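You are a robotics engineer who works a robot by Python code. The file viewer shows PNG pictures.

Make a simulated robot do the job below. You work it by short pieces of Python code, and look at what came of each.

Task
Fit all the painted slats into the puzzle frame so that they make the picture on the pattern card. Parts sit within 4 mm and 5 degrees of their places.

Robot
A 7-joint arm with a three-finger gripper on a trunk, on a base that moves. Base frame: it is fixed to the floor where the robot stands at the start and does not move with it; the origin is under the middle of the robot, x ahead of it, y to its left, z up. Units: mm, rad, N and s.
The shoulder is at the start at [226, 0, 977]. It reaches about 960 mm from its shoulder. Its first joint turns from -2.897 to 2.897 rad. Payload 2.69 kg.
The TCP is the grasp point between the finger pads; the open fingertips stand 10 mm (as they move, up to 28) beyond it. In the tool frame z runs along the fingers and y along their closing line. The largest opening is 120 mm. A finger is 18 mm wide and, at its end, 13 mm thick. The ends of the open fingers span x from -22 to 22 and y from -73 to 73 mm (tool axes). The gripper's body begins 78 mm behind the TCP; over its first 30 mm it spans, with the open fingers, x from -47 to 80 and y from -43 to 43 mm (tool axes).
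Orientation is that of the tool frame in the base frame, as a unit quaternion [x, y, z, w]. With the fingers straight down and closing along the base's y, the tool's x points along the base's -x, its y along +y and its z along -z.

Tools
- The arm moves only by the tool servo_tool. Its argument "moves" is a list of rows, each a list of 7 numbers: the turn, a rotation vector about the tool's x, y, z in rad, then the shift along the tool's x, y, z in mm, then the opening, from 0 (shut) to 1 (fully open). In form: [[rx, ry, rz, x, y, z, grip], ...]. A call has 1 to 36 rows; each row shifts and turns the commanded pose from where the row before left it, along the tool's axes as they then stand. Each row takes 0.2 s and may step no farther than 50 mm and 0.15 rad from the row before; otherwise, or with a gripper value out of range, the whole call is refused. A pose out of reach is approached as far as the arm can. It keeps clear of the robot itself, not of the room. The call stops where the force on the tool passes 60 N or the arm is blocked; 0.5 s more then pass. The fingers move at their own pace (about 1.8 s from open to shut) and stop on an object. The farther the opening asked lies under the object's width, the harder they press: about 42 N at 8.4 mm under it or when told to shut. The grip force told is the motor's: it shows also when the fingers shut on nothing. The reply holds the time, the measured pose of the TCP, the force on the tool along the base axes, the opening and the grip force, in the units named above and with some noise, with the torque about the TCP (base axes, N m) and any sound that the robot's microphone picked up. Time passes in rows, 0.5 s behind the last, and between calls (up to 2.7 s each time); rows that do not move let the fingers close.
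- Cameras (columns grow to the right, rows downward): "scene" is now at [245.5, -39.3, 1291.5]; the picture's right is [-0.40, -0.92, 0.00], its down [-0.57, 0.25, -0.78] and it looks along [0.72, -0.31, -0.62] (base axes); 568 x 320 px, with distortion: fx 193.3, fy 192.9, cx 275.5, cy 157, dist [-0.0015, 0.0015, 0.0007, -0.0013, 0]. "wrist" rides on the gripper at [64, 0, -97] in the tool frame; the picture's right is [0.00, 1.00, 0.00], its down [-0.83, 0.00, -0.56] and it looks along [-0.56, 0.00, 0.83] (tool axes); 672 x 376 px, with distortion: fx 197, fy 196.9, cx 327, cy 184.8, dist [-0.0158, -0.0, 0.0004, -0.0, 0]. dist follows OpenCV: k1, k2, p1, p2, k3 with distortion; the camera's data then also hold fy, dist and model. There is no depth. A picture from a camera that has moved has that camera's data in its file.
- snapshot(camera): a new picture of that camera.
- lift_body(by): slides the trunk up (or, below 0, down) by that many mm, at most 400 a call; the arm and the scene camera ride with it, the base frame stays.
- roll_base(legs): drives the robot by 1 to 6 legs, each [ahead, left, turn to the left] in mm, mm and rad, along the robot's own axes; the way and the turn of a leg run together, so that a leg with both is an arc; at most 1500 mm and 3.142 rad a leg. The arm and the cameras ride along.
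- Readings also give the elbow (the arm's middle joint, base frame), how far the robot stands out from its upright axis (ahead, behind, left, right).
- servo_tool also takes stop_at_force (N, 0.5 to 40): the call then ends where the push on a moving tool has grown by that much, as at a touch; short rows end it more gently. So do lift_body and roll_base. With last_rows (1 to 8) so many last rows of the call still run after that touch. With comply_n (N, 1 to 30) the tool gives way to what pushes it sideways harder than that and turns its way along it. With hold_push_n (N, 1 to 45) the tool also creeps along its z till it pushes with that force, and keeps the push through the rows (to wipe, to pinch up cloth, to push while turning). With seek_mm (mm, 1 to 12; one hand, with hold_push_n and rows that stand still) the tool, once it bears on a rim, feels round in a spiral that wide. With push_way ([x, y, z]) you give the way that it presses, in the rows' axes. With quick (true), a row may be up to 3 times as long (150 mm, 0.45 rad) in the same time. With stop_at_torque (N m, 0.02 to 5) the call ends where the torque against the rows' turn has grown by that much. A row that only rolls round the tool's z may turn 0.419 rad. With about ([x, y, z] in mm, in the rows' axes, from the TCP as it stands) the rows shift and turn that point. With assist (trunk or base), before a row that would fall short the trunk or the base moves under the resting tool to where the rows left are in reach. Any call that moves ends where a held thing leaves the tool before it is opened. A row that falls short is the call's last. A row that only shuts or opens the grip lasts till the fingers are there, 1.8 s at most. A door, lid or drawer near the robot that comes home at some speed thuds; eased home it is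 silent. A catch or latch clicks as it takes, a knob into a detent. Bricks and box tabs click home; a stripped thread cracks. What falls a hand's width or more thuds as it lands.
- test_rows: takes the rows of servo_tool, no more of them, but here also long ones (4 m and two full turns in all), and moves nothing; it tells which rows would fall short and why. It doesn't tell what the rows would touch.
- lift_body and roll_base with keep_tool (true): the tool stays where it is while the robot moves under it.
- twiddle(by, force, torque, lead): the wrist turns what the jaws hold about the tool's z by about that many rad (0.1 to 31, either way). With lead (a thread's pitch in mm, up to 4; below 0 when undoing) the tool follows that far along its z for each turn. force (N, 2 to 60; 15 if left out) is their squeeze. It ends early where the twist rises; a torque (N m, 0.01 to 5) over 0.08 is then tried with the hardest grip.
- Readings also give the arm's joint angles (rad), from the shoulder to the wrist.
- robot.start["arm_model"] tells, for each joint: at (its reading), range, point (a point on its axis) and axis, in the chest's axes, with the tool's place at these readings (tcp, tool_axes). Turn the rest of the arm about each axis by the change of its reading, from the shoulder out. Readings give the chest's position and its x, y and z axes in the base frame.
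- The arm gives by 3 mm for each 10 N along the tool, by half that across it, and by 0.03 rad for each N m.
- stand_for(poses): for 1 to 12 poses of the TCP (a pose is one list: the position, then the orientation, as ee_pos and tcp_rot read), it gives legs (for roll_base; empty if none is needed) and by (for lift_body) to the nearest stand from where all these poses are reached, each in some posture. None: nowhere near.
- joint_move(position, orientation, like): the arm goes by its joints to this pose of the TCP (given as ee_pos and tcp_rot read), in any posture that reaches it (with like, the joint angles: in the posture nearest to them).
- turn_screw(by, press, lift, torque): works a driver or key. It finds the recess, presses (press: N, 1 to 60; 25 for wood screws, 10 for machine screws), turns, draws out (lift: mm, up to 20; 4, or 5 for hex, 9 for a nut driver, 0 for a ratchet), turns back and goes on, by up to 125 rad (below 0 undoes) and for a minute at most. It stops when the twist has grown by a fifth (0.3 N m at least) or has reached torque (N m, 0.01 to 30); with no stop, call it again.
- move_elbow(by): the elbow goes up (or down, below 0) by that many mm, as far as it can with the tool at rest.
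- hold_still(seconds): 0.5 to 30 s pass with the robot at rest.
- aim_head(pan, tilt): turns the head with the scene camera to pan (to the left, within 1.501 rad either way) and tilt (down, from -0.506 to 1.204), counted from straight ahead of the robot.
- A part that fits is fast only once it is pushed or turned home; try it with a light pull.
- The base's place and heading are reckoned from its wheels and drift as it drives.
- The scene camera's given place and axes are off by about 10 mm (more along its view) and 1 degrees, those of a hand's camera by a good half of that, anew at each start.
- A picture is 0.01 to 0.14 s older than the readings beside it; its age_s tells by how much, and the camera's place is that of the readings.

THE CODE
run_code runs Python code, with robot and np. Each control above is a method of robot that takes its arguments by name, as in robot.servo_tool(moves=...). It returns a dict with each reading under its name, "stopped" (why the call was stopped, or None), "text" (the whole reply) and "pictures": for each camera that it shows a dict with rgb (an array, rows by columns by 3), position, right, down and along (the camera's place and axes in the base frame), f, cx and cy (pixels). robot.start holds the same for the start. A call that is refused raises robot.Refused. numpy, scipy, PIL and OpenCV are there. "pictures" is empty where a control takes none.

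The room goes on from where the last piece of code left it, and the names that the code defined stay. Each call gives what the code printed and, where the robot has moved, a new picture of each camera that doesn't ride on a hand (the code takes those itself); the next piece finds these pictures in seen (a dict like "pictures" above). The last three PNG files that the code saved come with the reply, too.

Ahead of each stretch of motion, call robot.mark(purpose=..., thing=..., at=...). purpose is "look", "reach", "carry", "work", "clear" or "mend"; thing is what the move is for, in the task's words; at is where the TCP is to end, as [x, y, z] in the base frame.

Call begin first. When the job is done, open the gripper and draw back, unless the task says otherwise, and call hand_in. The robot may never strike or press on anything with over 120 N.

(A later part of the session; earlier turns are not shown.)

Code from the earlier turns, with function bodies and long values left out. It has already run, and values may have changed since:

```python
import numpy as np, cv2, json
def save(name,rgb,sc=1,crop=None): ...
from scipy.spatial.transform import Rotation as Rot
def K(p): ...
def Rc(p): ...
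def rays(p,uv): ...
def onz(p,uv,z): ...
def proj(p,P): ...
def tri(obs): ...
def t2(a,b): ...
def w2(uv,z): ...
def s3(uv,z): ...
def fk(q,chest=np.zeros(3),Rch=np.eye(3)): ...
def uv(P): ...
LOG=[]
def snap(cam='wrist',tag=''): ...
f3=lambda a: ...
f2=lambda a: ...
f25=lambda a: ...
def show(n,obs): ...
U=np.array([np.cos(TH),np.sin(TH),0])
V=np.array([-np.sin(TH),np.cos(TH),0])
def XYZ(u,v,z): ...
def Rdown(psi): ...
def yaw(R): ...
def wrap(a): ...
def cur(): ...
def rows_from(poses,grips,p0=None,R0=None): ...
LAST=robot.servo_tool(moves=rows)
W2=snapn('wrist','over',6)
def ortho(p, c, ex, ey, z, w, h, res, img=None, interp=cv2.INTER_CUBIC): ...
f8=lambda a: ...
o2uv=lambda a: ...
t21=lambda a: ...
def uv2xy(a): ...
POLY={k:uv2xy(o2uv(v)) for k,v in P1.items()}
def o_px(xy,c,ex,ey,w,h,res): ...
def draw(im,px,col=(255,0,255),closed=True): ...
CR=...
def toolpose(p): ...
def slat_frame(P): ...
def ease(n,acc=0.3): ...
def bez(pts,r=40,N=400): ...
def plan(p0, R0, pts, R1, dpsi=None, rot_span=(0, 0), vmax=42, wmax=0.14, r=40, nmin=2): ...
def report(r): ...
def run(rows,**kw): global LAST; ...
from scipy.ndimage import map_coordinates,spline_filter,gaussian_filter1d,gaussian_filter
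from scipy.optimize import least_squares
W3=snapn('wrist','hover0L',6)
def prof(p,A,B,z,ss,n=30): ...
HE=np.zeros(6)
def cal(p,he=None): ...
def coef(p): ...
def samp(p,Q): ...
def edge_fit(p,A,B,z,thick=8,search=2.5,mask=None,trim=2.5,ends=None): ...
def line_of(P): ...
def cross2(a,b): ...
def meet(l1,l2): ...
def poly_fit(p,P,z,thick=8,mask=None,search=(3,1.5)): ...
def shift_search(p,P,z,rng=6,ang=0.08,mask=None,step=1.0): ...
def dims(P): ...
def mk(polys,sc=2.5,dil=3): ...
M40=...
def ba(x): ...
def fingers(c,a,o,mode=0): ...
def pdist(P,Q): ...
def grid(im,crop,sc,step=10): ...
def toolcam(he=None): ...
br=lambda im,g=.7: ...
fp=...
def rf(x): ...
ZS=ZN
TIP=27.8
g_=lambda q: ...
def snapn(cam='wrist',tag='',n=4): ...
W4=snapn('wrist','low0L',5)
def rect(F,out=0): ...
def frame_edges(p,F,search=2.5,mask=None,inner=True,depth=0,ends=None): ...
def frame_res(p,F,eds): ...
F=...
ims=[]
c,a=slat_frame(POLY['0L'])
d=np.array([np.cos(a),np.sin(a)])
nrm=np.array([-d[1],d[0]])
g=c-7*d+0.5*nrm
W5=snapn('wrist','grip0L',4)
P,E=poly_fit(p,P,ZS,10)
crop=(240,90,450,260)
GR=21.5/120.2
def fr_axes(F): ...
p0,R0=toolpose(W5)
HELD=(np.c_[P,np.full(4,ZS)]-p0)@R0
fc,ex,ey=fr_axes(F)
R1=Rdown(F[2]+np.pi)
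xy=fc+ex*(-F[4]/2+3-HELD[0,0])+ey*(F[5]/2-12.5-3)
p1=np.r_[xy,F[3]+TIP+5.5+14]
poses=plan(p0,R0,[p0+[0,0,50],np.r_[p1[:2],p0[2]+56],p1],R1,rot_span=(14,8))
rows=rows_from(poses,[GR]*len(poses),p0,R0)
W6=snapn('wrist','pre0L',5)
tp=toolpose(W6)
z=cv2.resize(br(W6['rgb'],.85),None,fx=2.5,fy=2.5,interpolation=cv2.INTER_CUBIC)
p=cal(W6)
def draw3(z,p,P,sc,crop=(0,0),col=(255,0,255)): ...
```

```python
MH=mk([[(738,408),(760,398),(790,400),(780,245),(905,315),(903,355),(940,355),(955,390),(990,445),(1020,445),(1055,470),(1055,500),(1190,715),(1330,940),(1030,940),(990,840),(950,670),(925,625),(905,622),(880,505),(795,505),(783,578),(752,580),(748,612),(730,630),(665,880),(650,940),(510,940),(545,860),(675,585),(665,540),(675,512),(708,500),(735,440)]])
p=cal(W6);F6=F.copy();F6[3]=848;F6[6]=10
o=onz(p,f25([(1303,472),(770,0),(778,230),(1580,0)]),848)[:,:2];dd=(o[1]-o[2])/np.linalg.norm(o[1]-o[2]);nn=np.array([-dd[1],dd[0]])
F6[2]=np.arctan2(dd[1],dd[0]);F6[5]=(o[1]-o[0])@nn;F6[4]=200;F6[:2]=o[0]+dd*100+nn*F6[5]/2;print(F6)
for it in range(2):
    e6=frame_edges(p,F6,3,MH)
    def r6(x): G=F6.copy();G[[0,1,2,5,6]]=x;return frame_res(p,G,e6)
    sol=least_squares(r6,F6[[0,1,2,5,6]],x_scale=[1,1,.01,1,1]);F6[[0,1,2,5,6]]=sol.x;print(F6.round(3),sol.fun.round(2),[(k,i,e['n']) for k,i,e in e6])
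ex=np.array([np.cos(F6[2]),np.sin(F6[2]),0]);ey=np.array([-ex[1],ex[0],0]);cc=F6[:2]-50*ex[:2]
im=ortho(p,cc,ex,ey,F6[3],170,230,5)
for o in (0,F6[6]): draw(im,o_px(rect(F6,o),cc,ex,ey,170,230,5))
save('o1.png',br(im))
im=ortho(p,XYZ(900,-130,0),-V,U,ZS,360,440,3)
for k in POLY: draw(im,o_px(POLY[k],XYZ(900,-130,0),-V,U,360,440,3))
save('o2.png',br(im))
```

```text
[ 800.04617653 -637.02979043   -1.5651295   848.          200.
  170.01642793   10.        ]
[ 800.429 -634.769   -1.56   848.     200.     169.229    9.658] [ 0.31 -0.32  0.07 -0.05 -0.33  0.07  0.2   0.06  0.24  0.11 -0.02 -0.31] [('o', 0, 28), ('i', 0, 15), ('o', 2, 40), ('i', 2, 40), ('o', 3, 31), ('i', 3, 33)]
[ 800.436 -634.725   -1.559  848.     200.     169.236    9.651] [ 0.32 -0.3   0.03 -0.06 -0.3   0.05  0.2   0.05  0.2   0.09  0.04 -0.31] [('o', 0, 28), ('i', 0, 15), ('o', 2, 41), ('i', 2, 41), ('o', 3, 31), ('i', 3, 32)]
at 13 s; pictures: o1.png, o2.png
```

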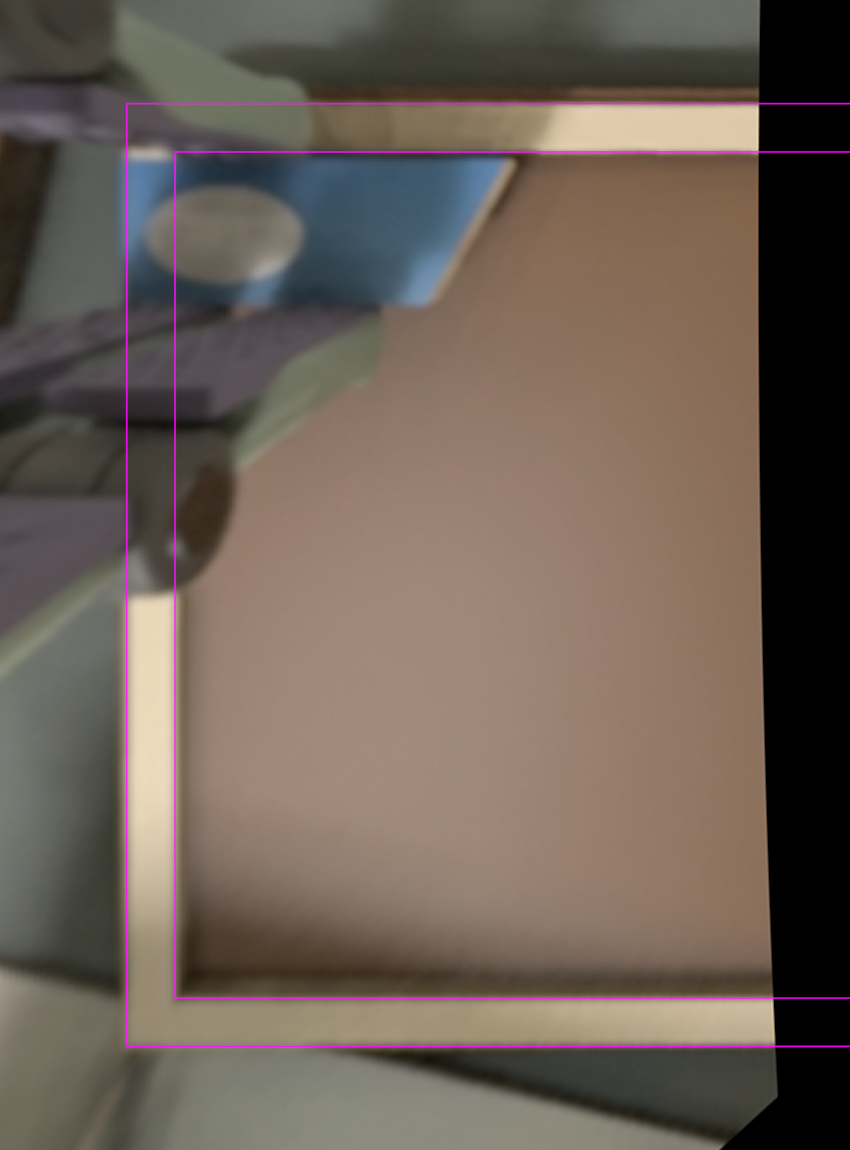

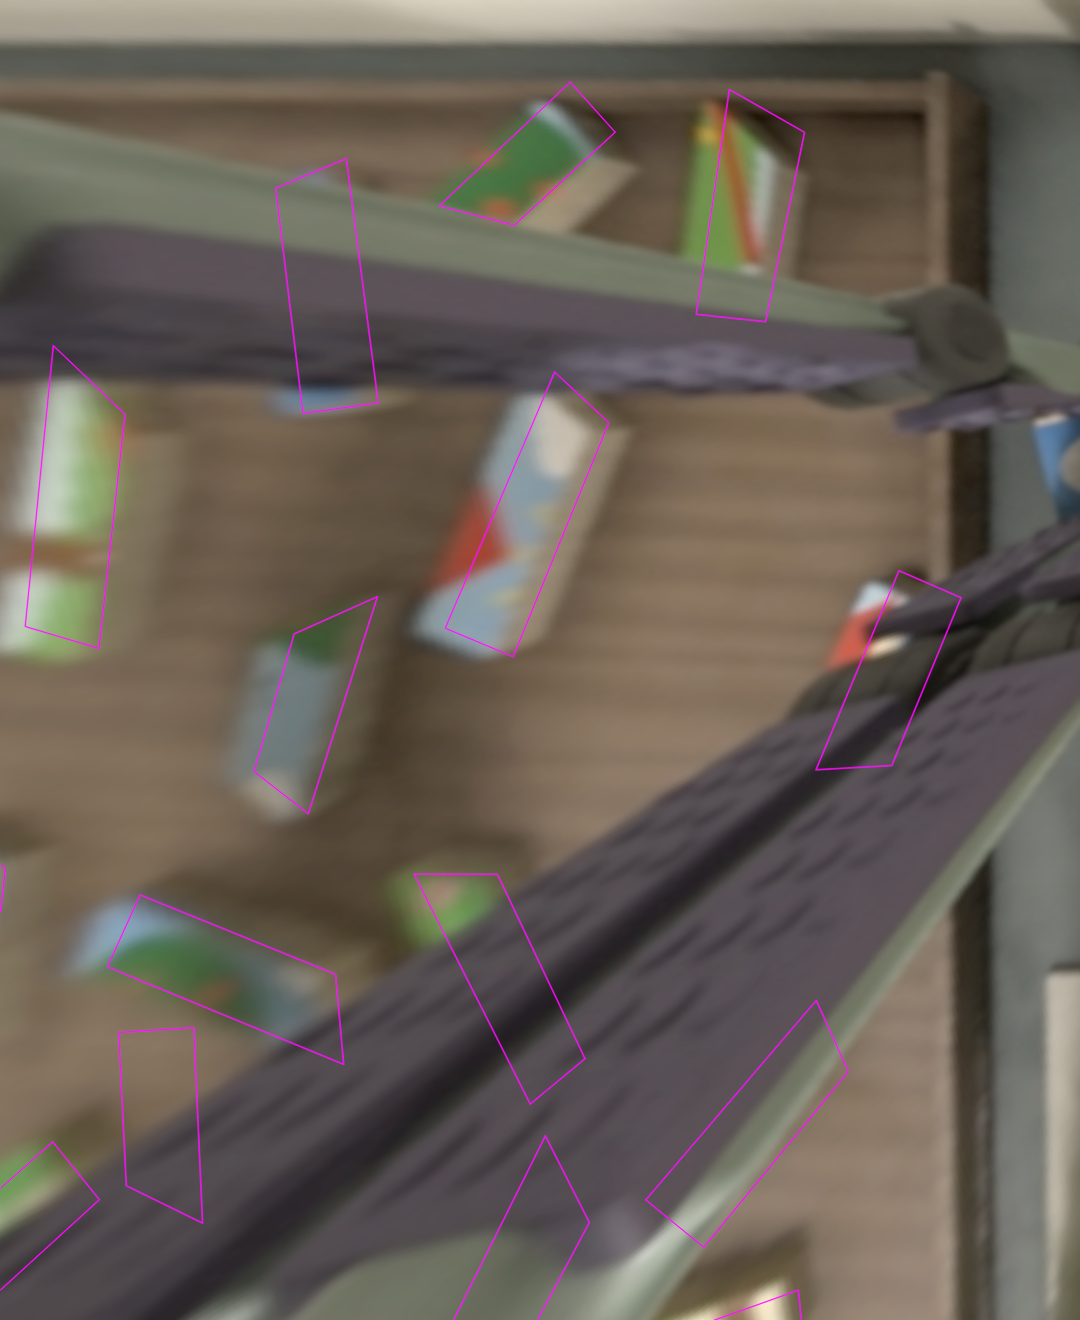

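```python
lib='''
from scipy.sparse import lil_matrix
OBS=[]  # (picture, key, edge index, two image points, weight)
def add_slats(p,keys,mask,rng=7,minq=0.75,maxd=330,z=None,verbose=False):
    pc=cal(p);got={}
    for k in keys:
        P0=POLY[k];cen=np.r_[P0.mean(0),ZS]
        if np.linalg.norm(cen-pc['position'])>maxd or (cen-pc['position'])@Rc(pc)[:,2]<40: continue
        q=proj(pc,np.c_[P0,np.full(4,ZS)]);ins=(q[:,0]>5)&(q[:,0]<666)&(q[:,1]>5)&(q[:,1]<370);qi=np.clip(q.round().astype(int),0,[671,375])
        if (ins&~mask[qi[:,1],qi[:,0]]).sum()<3: continue
        P,v=shift_search(pc,P0,ZS,rng,0.06,mask)
        try: P,E=poly_fit(pc,P,ZS,10,mask)
        except Exception as e: continue
        if np.abs((P-P.mean(0))-(P0-P0.mean(0))).max()>9: continue
        got[k]=P
        for i,e in enumerate(E):
            if e is not None and e['qual']>minq and e['n']>=7:
                n=len(e['q']);OBS.append((p,k,i,e['q'][[n//6,-1-n//6]],min(1,n/30)**.5*min(1,e['qual']/1.3)))
    for kk in('coef','G'):
        pass
    return got
def add_frame(p,Fi,mask,search=3,use=None):
    for kind,i,e in frame_edges(cal(p),Fi,search,mask):
        if use is None or (kind,i) in use:
            n=len(e['q']);OBS.append((p,'F'+kind,i,e['q'][[n//6,-1-n//6]],min(1,n/30)**.5))
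def BA(sig_t=0.4,sig_r=0.0015,fingers_w=1.0,free_f=False,verbose=True,extra=None):
    pics=[]
    for o in OBS:
        if not any(o[0] is p for p in pics): pics.append(o[0])
    keys=sorted({o[1] for o in OBS if o[1][0]!='F'});pi={id(p):i for i,p in enumerate(pics)};ki={k:i for i,k in enumerate(keys)}
    nrmz=[np.c_[cv2.undistortPoints(np.array(o[3]).reshape(-1,1,2),K(o[0]),np.array(o[0]['dist'],float)).reshape(-1,2),np.ones(2)] for o in OBS]
    D=np.concatenate(nrmz);PI=np.repeat([pi[id(o[0])] for o in OBS],2);Wt=np.repeat([o[4] for o in OBS],2);EI=np.repeat([o[2] for o in OBS],2)
    KI=np.repeat([ki.get(o[1],len(keys)+(o[1]=='Fo')) for o in OBS],2);isF=KI>=len(keys)
    RG=np.array([Rc(p) for p in pics]);PG=np.array([p['position'] for p in pics]);P00=np.array([POLY[k] for k in keys])
    x0=np.r_[HE,ZS,F,TIP,1.0,0,0,P00.ravel(),np.zeros(6*len(pics))];o1=18;o2=o1+8*len(keys)
    def res(x,parts=False):
        he=x[:6];Fx=x[7:14];Q=np.concatenate([x[o1:o2].reshape(-1,4,2),[rect(Fx),rect(Fx,Fx[6])]]);dp=x[o2:].reshape(-1,6)
        R=Rot.from_rotvec(dp[:,:3]).as_matrix()@RG@Rot.from_rotvec(he[:3]).as_matrix();C=PG+RG@he[3:]+dp[:,3:]
        A=Q[KI,EI];B=Q[KI,(EI+1)%4];zz=lambda A:np.where(isF,Fx[3],x[6]+(A-[800,-250])@x[16:18])
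        A=np.c_[A,zz(A)]-C[PI];B=np.c_[B,zz(B)]-C[PI];l=np.einsum('nij,ni->nj',R[PI],np.cross(A,B))
        r=(l*(D*[x[15],x[15],1])).sum(1)/np.linalg.norm(l[:,:2],axis=1)*197*Wt/0.25
        tc=toolcam(he);rf_=np.concatenate([proj(tc,[P[0],P[1],x[14] if P[2] is None else P[2]])[0]-q for P,q in fp])/0.8*fingers_w
        Qs=x[o1:o2].reshape(-1,4,2);d=Qs[:,1]-Qs[:,0]+Qs[:,2]-Qs[:,3];d/=np.linalg.norm(d,axis=1)[:,None];nn=np.c_[-d[:,1],d[:,0]];y=np.einsum('kij,kj->ki',Qs,nn)
        shp=np.r_[y[:,0]-y[:,1],y[:,2]-y[:,3],y[:,0]-y[:,3]-25]/0.35
        pri=np.r_[(dp[:,:3]/sig_r).ravel(),(dp[:,3:]/sig_t).ravel(),(Qs-P00).ravel()/15,he[:3]/.02,he[3:]/15,(x[14]-27.8)/.5,(x[15]-1)/(.01 if free_f else 1e-5),x[16:18]/1e-5,(Fx-F)/[20,20,.1,20,20,20,5]]
        if extra is not None: pri=np.r_[pri,extra(x)]
        if parts: return r,rf_,shp
        return np.r_[r,rf_,shp,pri]
    xs=np.r_[[.005]*3,[1]*3,1,1,1,.005,1,1,1,1,1,.005,.005,.005,np.ones(8*len(keys)),np.tile([.003]*3+[1]*3,len(pics))]
    sol=least_squares(res,x0,x_scale=xs,loss='soft_l1',f_scale=1.5,max_nfev=60);x=sol.x;r,rf_,shp=res(x,True)
    sd=np.sqrt(np.diag(np.linalg.pinv(sol.jac.T@sol.jac)))
    out=dict(HE=x[:6],ZS=x[6],F=x[7:14],TIP=x[14],POLY={k:x[o1:o2].reshape(-1,4,2)[i] for k,i in ki.items()},dp=x[o2:].reshape(-1,6),pics=pics,r=r)
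    if verbose:
        print('cost',round(sol.cost,1),'n',len(r),'med|r|',np.median(abs(r)).round(2),'fing',rf_.std().round(2),'HE',x[:3].round(4),x[3:6].round(2),'cam',toolcam(x[:6])['position'].round(1),'ZS %.2f+-%.2f'%(x[6],sd[6]),'f',x[15].round(4));print(' F',x[7:14].round(3),'sd',sd[7:14].round(2))
    return out
'''
open('lib2.py','w').write(lib);exec(lib)
OBS.clear();allk=[k for k in POLY if k!='0L']
for p,m,md in ((W2,M40,420),(W3,M40,420),(W4,M40|MH,400),(W5,MH,400),(W6,MH,340)):
    got=add_slats(p,allk,m,rng=12 if p is W6 else 8,maxd=md);print(p['tag'],list(got))
add_frame(W6,F6,MH,1.5)
add_frame(W2,F,M40,2,[('i',2),('i',3),('o',0),('o',1)]);add_frame(W3,F,M40,2,[('i',3),('o',0)])
F[6]=10
B1=BA();print(B1['dp'].round(4));B2=BA(free_f=True);B3=BA(fingers_w=0.05);B4=BA(sig_t=2,sig_r=0.006);print(B4['dp'].round(4))
```

```text
over ['1M', '4R', '6R', '6L', '6M', '5M', '5R', '2R', '2M', '3R']
hover0L ['1M', '4R', '6R', '6M', '2M', '4L']
low0L ['6R', '6L', '5M', '0R', '3R', '0M', '4L']
grip0L ['6L', '5M', '5R', '2R', '0R', '3R', '0M', '1L', '4L']
pre0L ['2R']
cost 38.0 n 196 med|r| 0.2 fing 0.75 HE [ 0.0162  0.0056 -0.0019] [-8.04 -5.09  7.8 ] cam [ 65.   -5.9 -88.4] ZS 833.29+-0.52 f 1.0
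 F [ 797.846 -633.425   -1.556  844.702  199.757  175.07     9.877] sd [0.63 0.88 0.   0.54 1.13 0.49 0.14]
[[ 1.0000e-03  0.0000e+00 -1.6000e-03  1.6339e+00 -1.6010e-01 -1.3898e+00]
 [-5.0000e-04 -3.0000e-04  1.0000e-03 -1.9230e-01  8.4400e-02  1.1190e-01]
 [ 3.0000e-04 -2.0000e-04  1.5000e-03  2.2380e-01  6.0050e-01  1.9720e-01]
 [-1.4000e-03 -1.0000e-04  0.0000e+00 -4.1160e-01 -1.6510e-01  2.0760e-01]
 [-7.0000e-04  8.0000e-04  5.0000e-04 -2.1570e-01 -2.9860e-01  5.7600e-02]]
cost 32.0 n 196 med|r| 0.18 fing 0.7 HE [ 0.0096  0.0053 -0.0001] [-8.05 -5.95  7.69] cam [ 65.8  -6.  -88. ] ZS 832.04+-0.60 f 0.9835
 F [ 798.144 -630.852   -1.558  843.167  197.532  174.404    9.843] sd [0.61 1.1  0.   0.66 1.24 0.53 0.14]
cost 29.0 n 196 med|r| 0.18 fing 0.17 HE [ 0.0164 -0.0001  0.0055] [-4.11 -5.08  6.5 ] cam [ 65.8  -2.  -89.5] ZS 833.87+-4.89 f 1.0
 F [ 793.913 -633.335   -1.565  845.198  200.84   175.713    9.92 ] sd [1.79 1.71 0.01 4.88 1.43 0.84 0.14]
cost 23.8 n 196 med|r| 0.16 fing 0.66 HE [0.0165 0.0024 0.0018] [-7.7  -5.11  7.76] cam [ 65.1  -5.6 -88.4] ZS 833.51+-1.22 f 1.0
 F [ 796.282 -634.166   -1.559  844.827  199.686  175.19     9.887] sd [1.76 2.17 0.   1.29 1.92 0.92 0.14]
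[[ 1.2000e-03  1.3000e-03 -1.2000e-03  2.1538e+00 -2.3720e-01 -1.1670e+00]
 [-4.0000e-04 -4.0000e-04  1.9000e-03  1.7580e-01 -5.9600e-02  1.8690e-01]
 [-8.0000e-04 -0.0000e+00  2.1000e-03  6.3670e-01  6.5410e-01  2.5010e-01]
 [-1.8000e-03  1.0000e-04  1.0000e-03 -9.8000e-03 -3.8590e-01  3.5870e-01]
 [-1.0000e-04  1.2000e-03  2.0000e-03 -1.3794e+00 -1.4665e+00  2.9460e-01]]
at 13 s; pictures: none, as the robot has not moved
```

```python
def adopt(B):
    global ZS,F
    HE[:]=B['HE'];ZS=B['ZS'];F=B['F'].copy()
    for k,v in B['POLY'].items(): POLY[k]=v
adopt(B4)
def frame_fit(p,F0,mask,free=(0,1,2),search=(4,1.5),ends=None,verbose=False):
    G=F0.copy();free=list(free)
    for se in search:
        eds=[e for e in frame_edges(p,G,se,mask,depth=4,ends=ends) if e[2]['n']>=8]
        def rr(x): H=G.copy();H[free]=x;return np.r_[frame_res(p,H,eds),(x-F0[free])/np.array([30,30,.3,30,30,30,3])[free]]
        sol=least_squares(rr,G[free],x_scale=np.array([1,1,.01,1,1,1,1])[free],loss='soft_l1',f_scale=.3);G[free]=sol.x
    if verbose: print(G.round(3),[(k+str(i),e['n'],sol.fun[2*j:2*j+2].round(2).tolist()) for j,(k,i,e) in enumerate(eds)])
    return G
def held_fit(p,H0,zt,search=(2.5,1.2)):
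    # outline of the held slat in the tool frame, its top at tool z = zt; done in a flipped tool frame whose z is up
    Fl=np.diag([1.,-1,-1]);tc=toolcam();q=dict(p);q['position']=Fl@tc['position'];q['right'],q['down'],q['along']=(Fl@Rc(tc)).T
    P,E=poly_fit(q,H0[:,:2]*[1,-1],-zt,10,None,search);return np.c_[P*[1,-1],np.full(4,zt)],E
p0,R0=toolpose(W5);zt=p0[2]-ZS;print('zt',zt)
H5,_=held_fit(W5,HELD,zt);H6,_=held_fit(W6,HELD,zt);print(H5.round(2).tolist(),'\n',H6.round(2).tolist())
F6=frame_fit(cal(W6),F,MH,(0,1,2,5),verbose=True)
def infr(P,F): fc,ex,ey=fr_axes(F);d=np.array(P)[:,:2]-fc;return np.c_[d@ex+F[4]/2,F[5]/2-d@ey]   # x from left wall, y down from top wall
p0,R0=toolpose(W6);print(infr(H6@R0.T+p0,F6).round(2))
HELD=H6;HELD[:,1]=[-12.4,-12.4,12.6,12.6]
fc,ex,ey=fr_axes(F6);R1=Rdown(F6[2]+np.pi)
xy=fc+ex*(-F6[4]/2+2-HELD[0,0])+ey*(F6[5]/2-12.4-1.5);p1=np.r_[xy,F6[3]+zt+10+2.5]
poses=[(p1+[0,0,5],R1),(p1,R1),(p1,R1)];rows=rows_from(poses,[GR]*3,p0,R0)
robot.mark(purpose='carry',thing='top left slat (small cloud)',at=p1.tolist())
run(rows);W7=snapn('wrist','low0L',5);tp=toolpose(W7);print(tp[0]-p1,Rot.from_matrix(R1.T@tp[1]).as_rotvec())
F7=frame_fit(cal(W7),F6,MH,(0,1,2,5),verbose=True);print(infr(HELD@tp[1].T+tp[0],F7).round(2))
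crop=(240,40,600,260);z=grid(br(W7['rgb']),crop,4,20);p=cal(W7)
for o in (0,F7[6]): draw3(z,p,np.c_[rect(F7,o),np.full(4,F7[3])],4,crop)
draw3(z,toolcam(),HELD,4,crop,col=(0,255,255));save('w.png',z)
```

```text
zt 23.180726866672217
[[-20.01, -11.95, 23.18], [44.7, -12.42, 23.18], [30.78, 12.45, 23.18], [-20.06, 11.74, 23.18]] 
 [[-20.1, -13.06, 23.18], [45.18, -13.93, 23.18], [30.58, 12.35, 23.18], [-19.42, 12.62, 23.18]]
[ 798.126 -632.92    -1.561  844.827  199.686  174.536    9.887] [('o0', 29, [-0.01, -0.18]), ('i0', 16, [0.17, 0.05]), ('o2', 42, [-0.11, 0.0]), ('i2', 42, [-0.0, 0.1]), ('o3', 31, [0.23, 0.16]), ('i3', 32, [-0.09, -0.29])]
[[ 7.61  2.38]
 [72.9   1.57]
 [58.27 27.83]
 [ 8.27 28.07]]
t 13.6 stop None ee [868.3, -556.1, 883.1] F [-0.1, -0.1, 0.0] open 24.9 grip 11.1 q [-0.175, 1.901, 1.695, 1.1, 1.223, 1.616, 0.417] elbow uv [ 728.  -79. 1089.] chest [253.8, -164.7, 977.5]
[-1.67357407 -0.08898625  1.35066565] [-0.00197741  0.00058375  0.00130579]
[ 795.922 -632.785   -1.563  844.827  199.686  175.938    9.887] [('o0', 26, [-0.06, -0.11]), ('i0', 14, [0.16, 0.06]), ('o2', 37, [-0.02, -0.11]), ('i2', 40, [-0.03, 0.16]), ('o3', 34, [0.04, 0.21]), ('i3', 36, [-0.02, -0.22])]
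[[ 2.11  1.86]
 [67.4   1.83]
 [52.8  26.84]
 [ 2.8  26.86]]
at 14 s; pictures: scene, w.png
```

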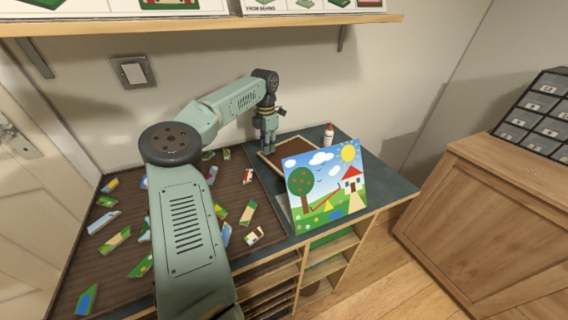

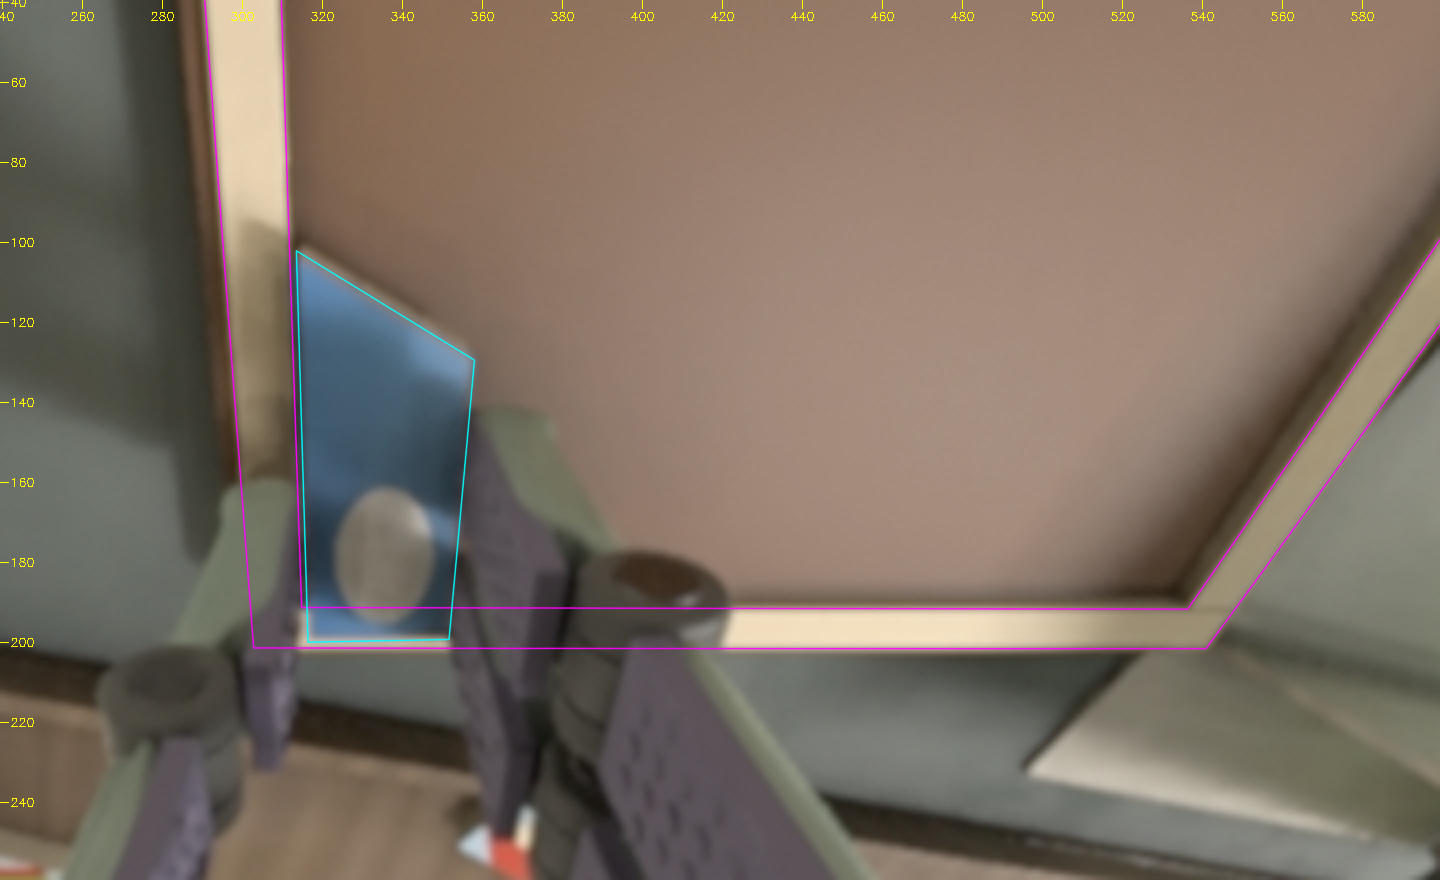

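```python
rows=[[0,0,0,0,0,2.5,GR]]+[[0,0,0,0,0,0.8,GR]]*10
robot.mark(purpose='carry',thing='top left slat (small cloud)',at=(tp[0]-[0,0,7]).tolist())
run(rows,stop_at_force=2.0);W8=snapn('wrist','touch0L',5);tp=toolpose(W8);print(tp[0],LAST['text'])
H8,_=held_fit(W8,HELD,zt);print(H8.round(2).tolist())
F8=frame_fit(cal(W8),F7,MH,(0,1,2,5),verbose=True);print(infr(HELD@tp[1].T+tp[0],F8).round(2))
crop=(240,40,600,260);z=grid(br(W8['rgb']),crop,4,20);p=cal(W8)
for o in (0,F8[6]): draw3(z,p,np.c_[rect(F8,o),np.full(4,F8[3])],4,crop)
save('w.png',z)
```

```text
t 16.3 stop stopped in row 11: the force on the tool changed by as much as was asked; the commanded pose now lies on the row's line, as far along as the tool got ee [869.3, -556.1, 875.0] F [-0.8, -0.2, 0.2] open 24.9 grip 11.7 q [-0.176, 1.89, 1.698, 1.11, 1.23, 1.604, 0.412] elbow uv [ 727.  -77. 1088.] chest [253.8, -164.7, 977.5]
  !! ["stopped in row 11: the force on the tool changed by as much as was asked; the commanded pose now lies on the row's line, as far along as the tool got"]
[ 870.77468514 -553.35533084  873.45226511] clock: 16.3
ee_pos: [869.3, -556.1, 875.0]
tcp_rot: [0.71, -0.704, -0.001, -0.001]
wrist_force: [-0.8, -0.2, 0.2]
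torque: [0.03, -0.01, 0.01]
opening: 24.9
grasp_force: 11.7
joint angles: [-0.176, 1.89, 1.698, 1.11, 1.23, 1.604, 0.412]
elbow: [689.3, -242.6, 1088.3]
joints allow a turn about the tool's z of: [2.618, -3.491]
trunk travel left (down, up): [-555.0, 58.0]
robot x, y, heading: [129.6, -138.1, -0.235]
stands out: [866.0, 306.0, 306.0, 326.0]
chest position: [253.8, -164.7, 977.5]
chest axes: [[0.9732, -0.2298, 0.0], [0.2298, 0.9732, 0.0], [0.0, 0.0, 1.0]]
head pan, tilt: [-0.412, 0.672]
stopped in row 11: the force on the tool changed by as much as was asked; the commanded pose now lies on the row's line, as far along as the tool got
[[-19.32, -12.39, 23.18], [44.58, -12.13, 23.18], [30.89, 12.49, 23.18], [-19.13, 12.21, 23.18]]
[ 796.198 -525.35    -1.538  844.827  199.686  173.03     9.887] [('o0', 46, [2.19, 0.18]), ('i0', 37, [-0.4, -0.54]), ('o1', 68, [-1.44, -0.06]), ('i1', 70, [1.68, 0.41]), ('o2', 67, [1.24, -1.6]), ('i2', 70, [-1.28, 1.27]), ('o3', 29, [0.58, -0.19]), ('i3', 27, [1.48, 1.62])]
[[1.1042e+02 3.0000e-02]
 [1.7569e+02 1.5600e+00]
 [1.6049e+02 2.6210e+01]
 [1.1051e+02 2.5040e+01]]
at 16 s; pictures: scene, w.png
```

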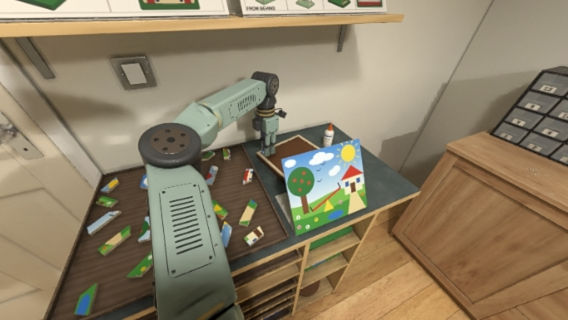

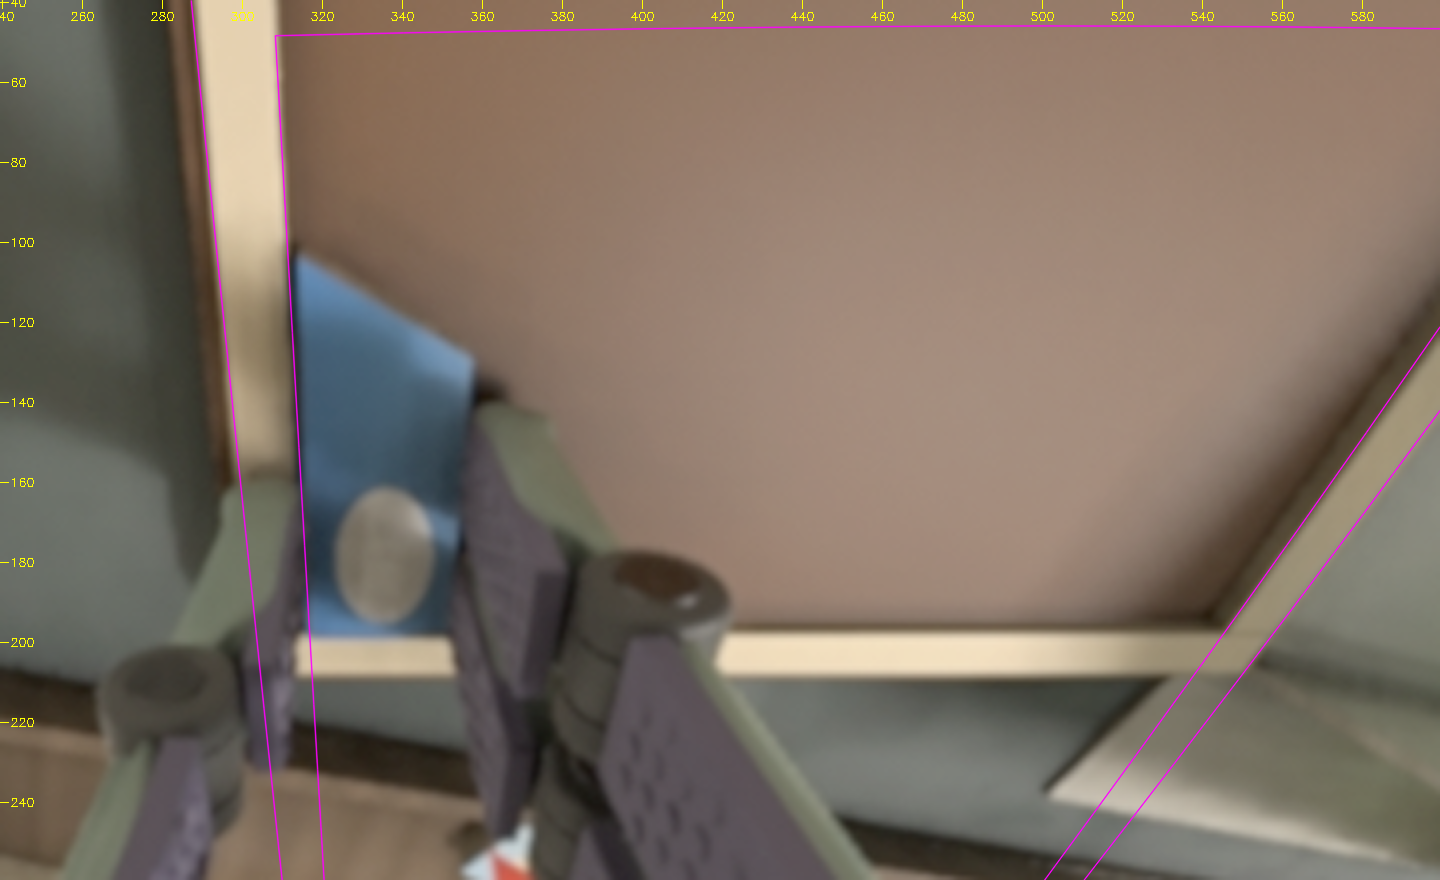

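```python
def T4(p,R): T=np.eye(4);T[:3,:3]=R;T[:3,3]=p;return T
Es={'3':((1.34,-.2,-.55),(-.00682,-.00322,-.00026)),'4':((-.626,-.103,.43),(0,.00134,-.00147)),'5':((.509,.966,.411),(-.00159,.00158,-.00153)),'6':((.016,3.582,1.219),(.005,.00489,.00275)),'7':((-1.674,-.089,1.351),(-.002,.00058,.0013))}
Ws=[W2,W3,W4,W5,W6,W7];CM=T4(*toolpose(W2));W2['cmd']=CM.copy()
for a_,b_,(e,r) in zip(Ws,Ws[1:],Es.values()):
    pb,Rb=toolpose(b_);tg=T4(pb-e,Rb@Rot.from_rotvec(r).as_matrix().T);CM=CM@np.linalg.inv(T4(*toolpose(a_)))@tg;b_['cmd']=CM.copy()
    L=b_['last'];print(b_['tag'],(pb-CM[:3,3]).round(2),(np.array(L['ee_pos'])-CM[:3,3]).round(2),Rot.from_matrix(Rb@CM[:3,:3].T).as_rotvec().round(4),Rot.from_matrix(Rot.from_quat(L['tcp_rot']).as_matrix()@CM[:3,:3].T).as_rotvec().round(4))
for p in LOG:
    if p['cam']=='wrist' and 'ee_pos' in p['last']:
        L=p['last'];Rt=Rot.from_quat(L['tcp_rot']).as_matrix();print(p['tag'],(Rt.T@(np.array(p['position'])-L['ee_pos'])).round(2),Rot.from_matrix(Rt.T@Rc(p)@CR.T).as_rotvec().round(4))
lib='''
def setpose(p,pt,Rt):
    tc=toolcam();q=dict(p);q['position']=pt+Rt@tc['position'];q['right'],q['down'],q['along']=(Rt@Rc(tc)).T;return q
def rim_lines(F):
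    O=rect(F,F[6]);I=rect(F);L=[]
    for i in range(4):
        L.append((np.r_[O[i],F[3]],np.r_[O[(i+1)%4],F[3]],0,6,'o%d'%i));L.append((np.r_[I[(i+1)%4],F[3]],np.r_[I[i],F[3]],RIMH,4,'i%d'%i))
    return L
def lineres(pc,A,B,q):
    D=np.c_[cv2.undistortPoints(np.array(q).reshape(-1,1,2),K(pc),np.array(pc['dist'],float)).reshape(-1,2),np.ones(len(q))]
    l=Rc(pc).T@np.cross(A-pc['position'],B-pc['position']);return D@l/np.linalg.norm(l[:2])*197
def coarse(p,pt,Rt,lines,mask,rng=6):
    pc=setpose(p,pt,Rt);im=cv2.GaussianBlur(p['rgb'].astype(np.float32),(0,0),.8);Gx,Gy=np.gradient(im,axis=1),np.gradient(im,axis=0)
    pts=[];dr=[];sg=[]
    for A,B,_,tr,nm in lines:
        L=np.linalg.norm(B-A);n=max(3,int(L/4));pts+=list(A+(B-A)*np.linspace(tr/L,1-tr/L,n)[:,None]);dr+=[(B-A)/L]*n
    pts=np.array(pts);dr=np.array(dr);q=proj(pc,pts);qi=np.clip(q.round().astype(int),0,[671,375])
    ok=((pts-pc['position'])@Rc(pc)[:,2]>30)&(q[:,0]>12)&(q[:,0]<660)&(q[:,1]>12)&(q[:,1]<364)&~mask[qi[:,1],qi[:,0]];pts,dr=pts[ok],dr[ok]
    no=np.c_[-dr[:,1],dr[:,0],0*dr[:,0]];e=proj(pc,pts+dr*.1)-q[ok];e/=np.linalg.norm(e,axis=1)[:,None];nn=np.c_[e[:,1],-e[:,0]];nn*=np.sign(((proj(pc,pts+no*.1)-q[ok])*nn).sum(1))[:,None]
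    g=np.arange(-rng,rng+.01,.5);T=np.stack(np.meshgrid(g,g,[-1.5,0,1.5]),-1).reshape(-1,3)
    Q=proj(pc,(pts[None]-T[:,None]).reshape(-1,3)).reshape(len(T),-1,2).astype(np.float32)
    v=-(cv2.remap(Gx.mean(2),Q[...,0],Q[...,1],1)*nn[:,0]+cv2.remap(Gy.mean(2),Q[...,0],Q[...,1],1)*nn[:,1])
    v=(np.sign(v)*abs(v)**.6).mean(1);return pt+T[v.argmax()]
def register(p,pt,Rt,lines,mask,rng=6,sig_z=2.0,sig_tilt=0.002,occl=None,verbose=True,search=(2.5,1.2)):
    """tool pose from known straight edges (bright side = material side for the coarse step)"""
    coef(p);p0=pt.copy()
    if rng: pt=coarse(p,pt,Rt,[l for l in lines if l[4][0] in 'oi'],mask,rng)
    x=np.r_[pt-p0,0,0,0];pose=lambda x:(p0+x[:3],Rot.from_rotvec(x[3:]).as_matrix()@Rt)
    for se in search:
        pc=setpose(p,*pose(x));ed=[]
        for A,B,th,tr,nm in lines:
            e=edge_fit(pc,A,B,None,th,se,mask,tr,ends=None if occl is None else (lambda P,nm=nm:occl(pc,P,nm)))
            if e is not None and e['n']>=8 and e['qual']>0.25: n=e['n'];ed.append((A,B,e['q'][[n//6,-1-n//6]],min(1,n/30)**.5*min(1,e['qual']),nm,e))
        def rr(x):
            pc=setpose(p,*pose(x));return np.r_[np.concatenate([lineres(pc,A,B,q)*w/.2 for A,B,q,w,_,_ in ed]),x/[8,8,sig_z,sig_tilt,sig_tilt,.02]]
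        sol=least_squares(rr,x,x_scale=[1,1,1,.01,.01,.01],loss='soft_l1',f_scale=1.5);x=sol.x
    if verbose: print(' reg',x[:3].round(2),x[3:].round(4),' '.join('%s:%.1f,%.1f'%(e[4],*(sol.fun[2*j:2*j+2]*.2/e[3])) for j,e in enumerate(ed)))
    return (*pose(x),ed)
'''
open('lib3.py','w').write(lib);exec(lib);RIMH=4.0
F[:]=F7;F[5]=175.2
REG={}
for p in (W6,W7,W8):
    pt,Rt,ed=register(p,*toolpose(p),rim_lines(F),MH);REG[p['tag'],id(p)]=(pt,Rt,ed);print(pt.round(2),Rot.from_matrix(Rt@Rdown(F[2]+np.pi).T).as_rotvec().round(4),infr(HELD@Rt.T+pt,F).round(2).tolist())
    if 'cmd' in p: print('  vs cmd',(pt-p['cmd'][:3,3]).round(2),Rot.from_matrix(Rt@p['cmd'][:3,:3].T).as_rotvec().round(4))
```

```text
hover0L [ 1.34 -0.2  -0.55] [0.58 1.42 0.05] [ 0.0062 -0.0044  0.0003] [ 0.0054 -0.0065  0.003 ]
low0L [ 0.86 -0.08  0.16] [0.87 2.11 0.85] [ 0.0064 -0.003   0.0017] [ 0.0061 -0.0043  0.0041]
grip0L [1.41 0.98 0.59] [0.52 1.81 0.3 ] [ 0.0083 -0.0018  0.0032] [ 0.0044 -0.0028  0.0053]
pre0L [ 2.62  4.69 -1.15] [1.21 2.35 0.26] [ 0.0034 -0.0068  0.0005] [ 0.0083 -0.0074  0.0013]
low0L [1.02 4.65 0.23] [0.28 3.09 1.48] [ 0.0028 -0.0048 -0.0008] [ 0.0062 -0.0068 -0.0009]
card [ 65.18   3.16 -96.8 ] [-0.0011  0.0019  0.0004]
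card [ 65.18   3.16 -96.8 ] [-0.0011  0.0019  0.0004]
over [ 65.51   0.72 -98.36] [ 0.0024  0.     -0.003 ]
hover0L [ 63.95   0.8  -97.2 ] [-0.0003  0.0022  0.0028]
hover0L [ 63.95   0.78 -97.25] [-0.0004  0.0023  0.0028]
low0L [ 6.469e+01  8.000e-02 -9.710e+01] [-0.      0.0013  0.0024]
low0L [ 6.469e+01  8.000e-02 -9.710e+01] [-0.      0.0013  0.0024]
grip0L [ 64.     1.23 -98.11] [-0.0036  0.0018  0.002 ]
pre0L [ 62.39   0.67 -96.6 ] [-0.0007  0.0049  0.0008]
low0L [ 63.32   1.14 -96.68] [-0.002   0.0034 -0.0001]
touch0L [ 62.43   0.53 -96.18] [-0.0002  0.0005 -0.0008]
 reg [-1.81 -0.28  0.48] [-0.0003 -0.     -0.0014] o0:-0.0,0.2 i0:0.3,-0.0 o2:0.1,-0.0 i2:-0.1,0.1 o3:-0.2,-0.2 i3:-0.1,-0.4
[ 867.29 -560.23  893.58] [-0.0051 -0.005  -0.0005] [[7.9, 3.12], [73.19, 3.15], [58.57, 28.14], [8.57, 28.12]]
  vs cmd [ 0.8   4.42 -0.66] [ 0.0031 -0.0068 -0.0009]
 reg [-0.27  0.24 -0.49] [ 0.0009  0.0002 -0.0003] o0:0.1,0.1 i0:0.3,0.1 o2:0.1,0.1 i2:-0.0,0.2 o3:-0.1,-0.2 i3:-0.0,-0.2
[ 868.77 -554.3   881.37] [0.0003 0.0022 0.0001] [[1.85, 1.76], [67.14, 1.75], [52.53, 26.75], [2.54, 26.76]]
  vs cmd [ 0.75  4.88 -0.25] [ 0.0038 -0.0047 -0.0011]
 reg [-1.87 -1.72  0.36] [ 0.0004  0.0002 -0.0041] o0:0.0,0.2 i0:0.3,0.2 o2:0.1,0.1 i2:0.1,0.1 o3:-0.2,-0.0 i3:-0.0,-0.1
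[ 868.91 -555.07  873.81] [ 0.0027  0.0004 -0.003 ] [[2.61, 1.53], [67.89, 1.73], [53.21, 26.68], [3.21, 26.53]]
at 16 s; pictures: none, as the robot has not moved
```

```python
pt,Rt=REG['touch0L',id(W8)][:2]
p1=pt+Rt@[-2.6,-1.8,-0.2];R1=Rdown(F[2]+np.pi)
robot.mark(purpose='carry',thing='top left slat (small cloud)',at=p1.tolist())
run(rows_from([((pt+p1)/2,R1),(p1,R1),(p1,R1),(p1,R1),(p1,R1)],[GR]*5,pt,Rt));W9=snapn('wrist','in0L',5)
pt,Rt,ed=register(W9,p1,R1,rim_lines(F),MH,rng=2);print(pt.round(2),Rot.from_matrix(Rt@Rdown(F[2]+np.pi).T).as_rotvec().round(4),infr(HELD@Rt.T+pt,F).round(2).tolist())
print(held_fit(W9,HELD,zt)[0].round(2).tolist(),LAST['torque'])
crop=(270,80,440,230);save('w.png',grid(br(W9['rgb']),crop,6,20))
```

```text
t 17.8 stop None ee [871.8, -553.5, 874.1] F [-0.2, -0.4, 0.7] open 24.9 grip 10.6 q [-0.182, 1.89, 1.698, 1.108, 1.23, 1.606, 0.417] elbow uv [ 727.  -74. 1086.] chest [253.8, -164.7, 977.5]
  !! ['mean force: [0.03, 0.07, -0.13]']
 reg [ 0.18  0.35 -0.18] [ 0.0013  0.0003 -0.0018] o0:0.0,0.2 i0:0.4,0.1 o2:0.1,0.2 i2:0.1,0.2 o3:-0.1,-0.1 i3:0.0,-0.2
[ 870.87 -552.11  873.84] [ 0.0013  0.0003 -0.0018] [[-0.32, -0.44], [64.96, -0.32], [50.31, 24.65], [0.32, 24.56]]
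[[-19.37, -12.5, 23.18], [44.63, -12.18, 23.18], [30.9, 12.47, 23.18], [-19.1, 12.24, 23.18]] [0.0, -0.03, -0.01]
at 18 s; pictures: scene, w.png
```

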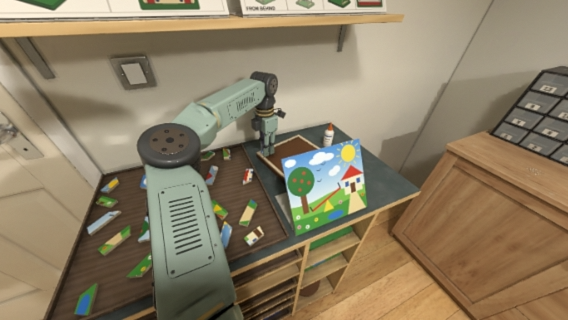

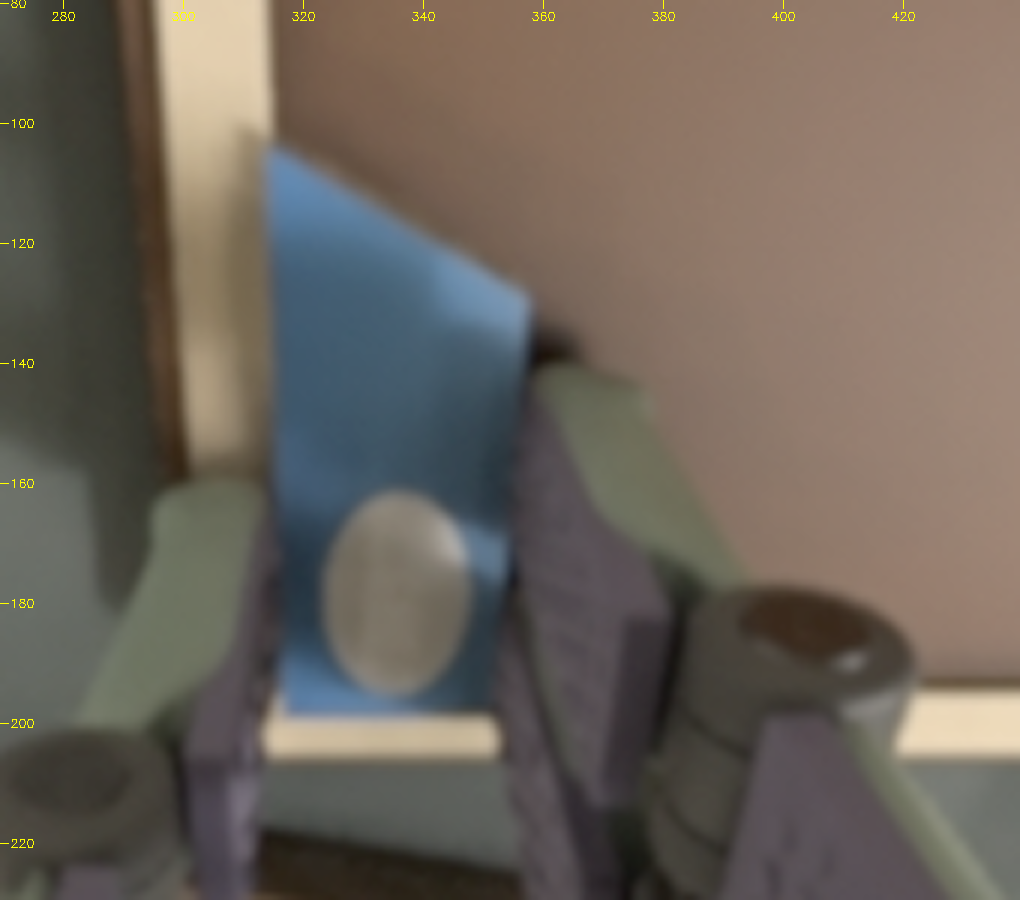

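```python
GAM=1.0
def coef(p):
    if p.get('cg')!=GAM:
        im=p['f32'] if 'f32' in p else p['rgb'].astype(np.float32)
        im=255*(np.clip(im,0,255)/255.)**GAM*(1.35 if GAM>1.3 else 1)
        p['coef']=[spline_filter(im[...,k].astype(np.float64),3) for k in range(3)];p['cg']=GAM
    return p['coef']
for GAM in (1.0,1.6,2.2):
    print('gamma',GAM)
    for p in (W5,W6,W7,W8,W9):
        H,E=held_fit(p,HELD,zt);print('  ',p['tag'],'L %.2f R %.2f T %.2f B %.2f'%(H[[0,3],0].mean(),H[[1,2],0].mean(),H[[0,1],1].mean(),H[[2,3],1].mean()),[round(e['qual'],1) for e in E])
    for p in (W7,W8):
        pt,Rt=REG[p['tag'],id(p)][:2];G=frame_fit(setpose(p,pt,Rt),F,MH,(0,1,2,5,6),search=(1.5,1.2),verbose=True)
GAM=1.0
pc=setpose(W7,*REG['low0L',id(W7)][:2]);O=rect(F,F[6]);I=rect(F)
ss=np.arange(-6,6.1,1)
for A,B in ((O[3]+(O[0]-O[3])*.1,O[3]+(O[0]-O[3])*.55),(I[0]+(I[1]-I[0])*.35,I[0]+(I[1]-I[0])*.5)):
    print(prof(pc,A,B,F[3],ss).mean(0).T.round(0))
```

```text
gamma 1.0
   grip0L L -20.04 R 37.75 T -12.18 B 12.07 [1.2, 0.7, 0.6, 1.3]
   pre0L L -19.76 R 37.84 T -13.66 B 12.50 [0.1, 1.1, 0.2, 0.8]
   low0L L -21.92 R 37.54 T -12.22 B 12.42 [0.2, 0.6, 0.3, 0.3]
   touch0L L -19.23 R 37.73 T -12.26 B 12.35 [0.3, 1.3, 0.3, 1.6]
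   in0L L -19.23 R 37.76 T -12.34 B 12.35 [0.6, 1.3, 0.3, 1.7]
[ 795.94  -632.773   -1.563  844.827  199.686  175.288    9.803] [('o0', 26, [-0.04, -0.09]), ('i0', 14, [0.15, 0.03]), ('o2', 37, [-0.01, -0.04]), ('i2', 40, [-0.03, 0.08]), ('o3', 34, [0.14, 0.16]), ('i3', 36, [-0.06, -0.24])]
[ 795.924 -632.746   -1.563  844.827  199.686  175.318    9.789] [('o0', 25, [0.01, -0.14]), ('i0', 13, [0.13, 0.03]), ('o2', 33, [-0.02, -0.07]), ('i2', 36, [0.03, 0.05]), ('o3', 43, [0.26, 0.09]), ('i3', 37, [-0.13, -0.17])]
gamma 1.6
   grip0L L -19.81 R 37.49 T -12.05 B 12.01 [1.5, 1.5, 0.7, 1.2]
   pre0L L -19.76 R 37.70 T -13.79 B 12.44 [0.1, 1.6, 0.2, 0.8]
   low0L L -21.88 R 37.31 T -12.13 B 12.34 [0.3, 1.0, 0.3, 0.2]
   touch0L L -19.38 R 37.51 T -12.18 B 12.23 [0.4, 1.1, 0.3, 1.7]
   in0L L -19.42 R 37.55 T -12.29 B 12.23 [0.6, 1.1, 0.3, 1.8]
[ 795.97  -632.594   -1.562  844.827  199.686  175.618    9.483] [('o0', 26, [0.03, -0.07]), ('i0', 14, [0.09, -0.04]), ('o2', 37, [-0.02, -0.05]), ('i2', 40, [-0.01, 0.08]), ('o3', 34, [-0.01, 0.11]), ('i3', 36, [0.01, -0.11])]
[ 795.957 -632.556   -1.563  844.827  199.686  175.642    9.46 ] [('o0', 25, [0.04, -0.11]), ('i0', 13, [0.1, -0.02]), ('o2', 33, [-0.03, -0.05]), ('i2', 36, [0.03, 0.05]), ('o3', 43, [0.1, 0.06]), ('i3', 37, [-0.07, -0.08])]
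gamma 2.2
   grip0L L -19.65 R 37.37 T -11.95 B 11.91 [1.3, 1.8, 0.6, 0.8]
   pre0L L -19.81 R 37.16 T -12.15 B 12.30 [0.2, 1.1, 0.1, 0.6]
   low0L L -21.87 R 37.23 T -12.01 B 12.25 [0.2, 0.9, 0.2, 0.2]
   touch0L L -19.53 R 37.41 T -12.06 B 12.10 [0.4, 1.0, 0.2, 1.5]
   in0L L -19.58 R 37.41 T -12.22 B 12.10 [0.3, 1.0, 0.2, 1.6]
[ 795.976 -632.381   -1.562  844.827  199.686  175.936    9.184] [('o0', 26, [0.11, -0.01]), ('i0', 14, [0.01, -0.13]), ('o2', 37, [-0.04, -0.03]), ('i2', 40, [-0.01, 0.08]), ('o3', 34, [-0.15, 0.01]), ('i3', 36, [0.14, -0.01])]
[ 795.963 -632.362   -1.562  844.827  199.686  175.943    9.195] [('o0', 25, [0.09, -0.05]), ('i0', 13, [0.03, -0.07]), ('o2', 33, [-0.08, 0.05]), ('i2', 36, [0.0, 0.02]), ('o3', 43, [-0.1, -0.01]), ('i3', 37, [0.03, 0.07])]
[[232. 232. 233. 233. 228. 204. 151.  92.  60.  54.  54.  55.  56.]
 [206. 206. 207. 207. 204. 183. 135.  83.  58.  55.  56.  58.  59.]
 [166. 166. 166. 167. 166. 150. 111.  67.  48.  48.  50.  51.  53.]]
[[ 86.  83.  81.  79.  78.  91. 138. 191. 217. 221. 221. 221. 221.]
 [ 61.  59.  57.  56.  55.  70. 116. 168. 192. 195. 194. 194. 194.]
 [ 44.  43.  42.  41.  39.  49.  90. 135. 154. 155. 153. 153. 153.]]
at 18 s; pictures: none, as the robot has not moved
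```

```python
GAM=2.0;F[5]=175.9;F[6]=9.25
pt,Rt,ed=register(W9,p1,R1,rim_lines(F),MH,rng=2);HELD=np.array([[-19.6,-12.1,zt],[44.3,-12.1,zt],[30.6,12.2,zt],[-19.6,12.2,zt]])
print(infr(HELD@Rt.T+pt,F).round(2).tolist())
robot.mark(purpose='work',thing='top left slat (small cloud)',at=(pt+Rt@[0,-.6,0]).tolist())
run([[0,0,0,-0.2,-0.7,0,GR]]+[[0,0,0,0,0,0,GR]]*5);W10=snapn('wrist','in0L',5)
pt,Rt,ed=register(W10,pt+Rt@[-.2,-.7,0],Rt,rim_lines(F),MH,rng=2);print(pt.round(2),Rot.from_matrix(Rt@Rdown(F[2]+np.pi).T).as_rotvec().round(4),infr(HELD@Rt.T+pt,F).round(2).tolist())
print(held_fit(W10,HELD,zt)[0].round(2).tolist(),LAST['torque'])
```

```text
reg [ 0.18  0.06 -0.26] [ 0.0008  0.0008 -0.0017] o0:-0.1,-0.0 i0:0.0,-0.2 o2:0.0,0.0 i2:-0.0,0.1 o3:0.1,-0.0 i3:0.1,-0.0
[[0.48, 0.23], [64.38, 0.34], [50.64, 24.61], [0.44, 24.53]]
t 19.1 stop None ee [872.1, -554.0, 874.2] F [-0.9, 1.7, -0.4] open 24.9 grip 11.6 q [-0.178, 1.888, 1.7, 1.101, 1.229, 1.607, 0.419] elbow uv [ 727.  -78. 1088.] chest [253.7, -164.7, 977.5]
  !! ['mean force: [-1.63, 0.36, 0.19]']
 reg [-0.44 -1.06  0.26] [0.0007 0.0011 0.0009] o0:-0.1,-0.0 i0:-0.1,-0.1 o2:0.0,0.0 i2:-0.1,0.1 o3:0.1,-0.0 i3:0.1,-0.1
[ 871.13 -553.26  874.01] [ 0.0015  0.0019 -0.0008] [[1.31, 0.02], [65.21, 0.07], [51.49, 24.36], [1.29, 24.32]]
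[[-19.55, -12.35, 23.18], [44.22, -12.12, 23.18], [30.7, 12.29, 23.18], [-19.45, 12.05, 23.18]] [0.06, 0.06, 0.05]
at 19 s; pictures: scene
```

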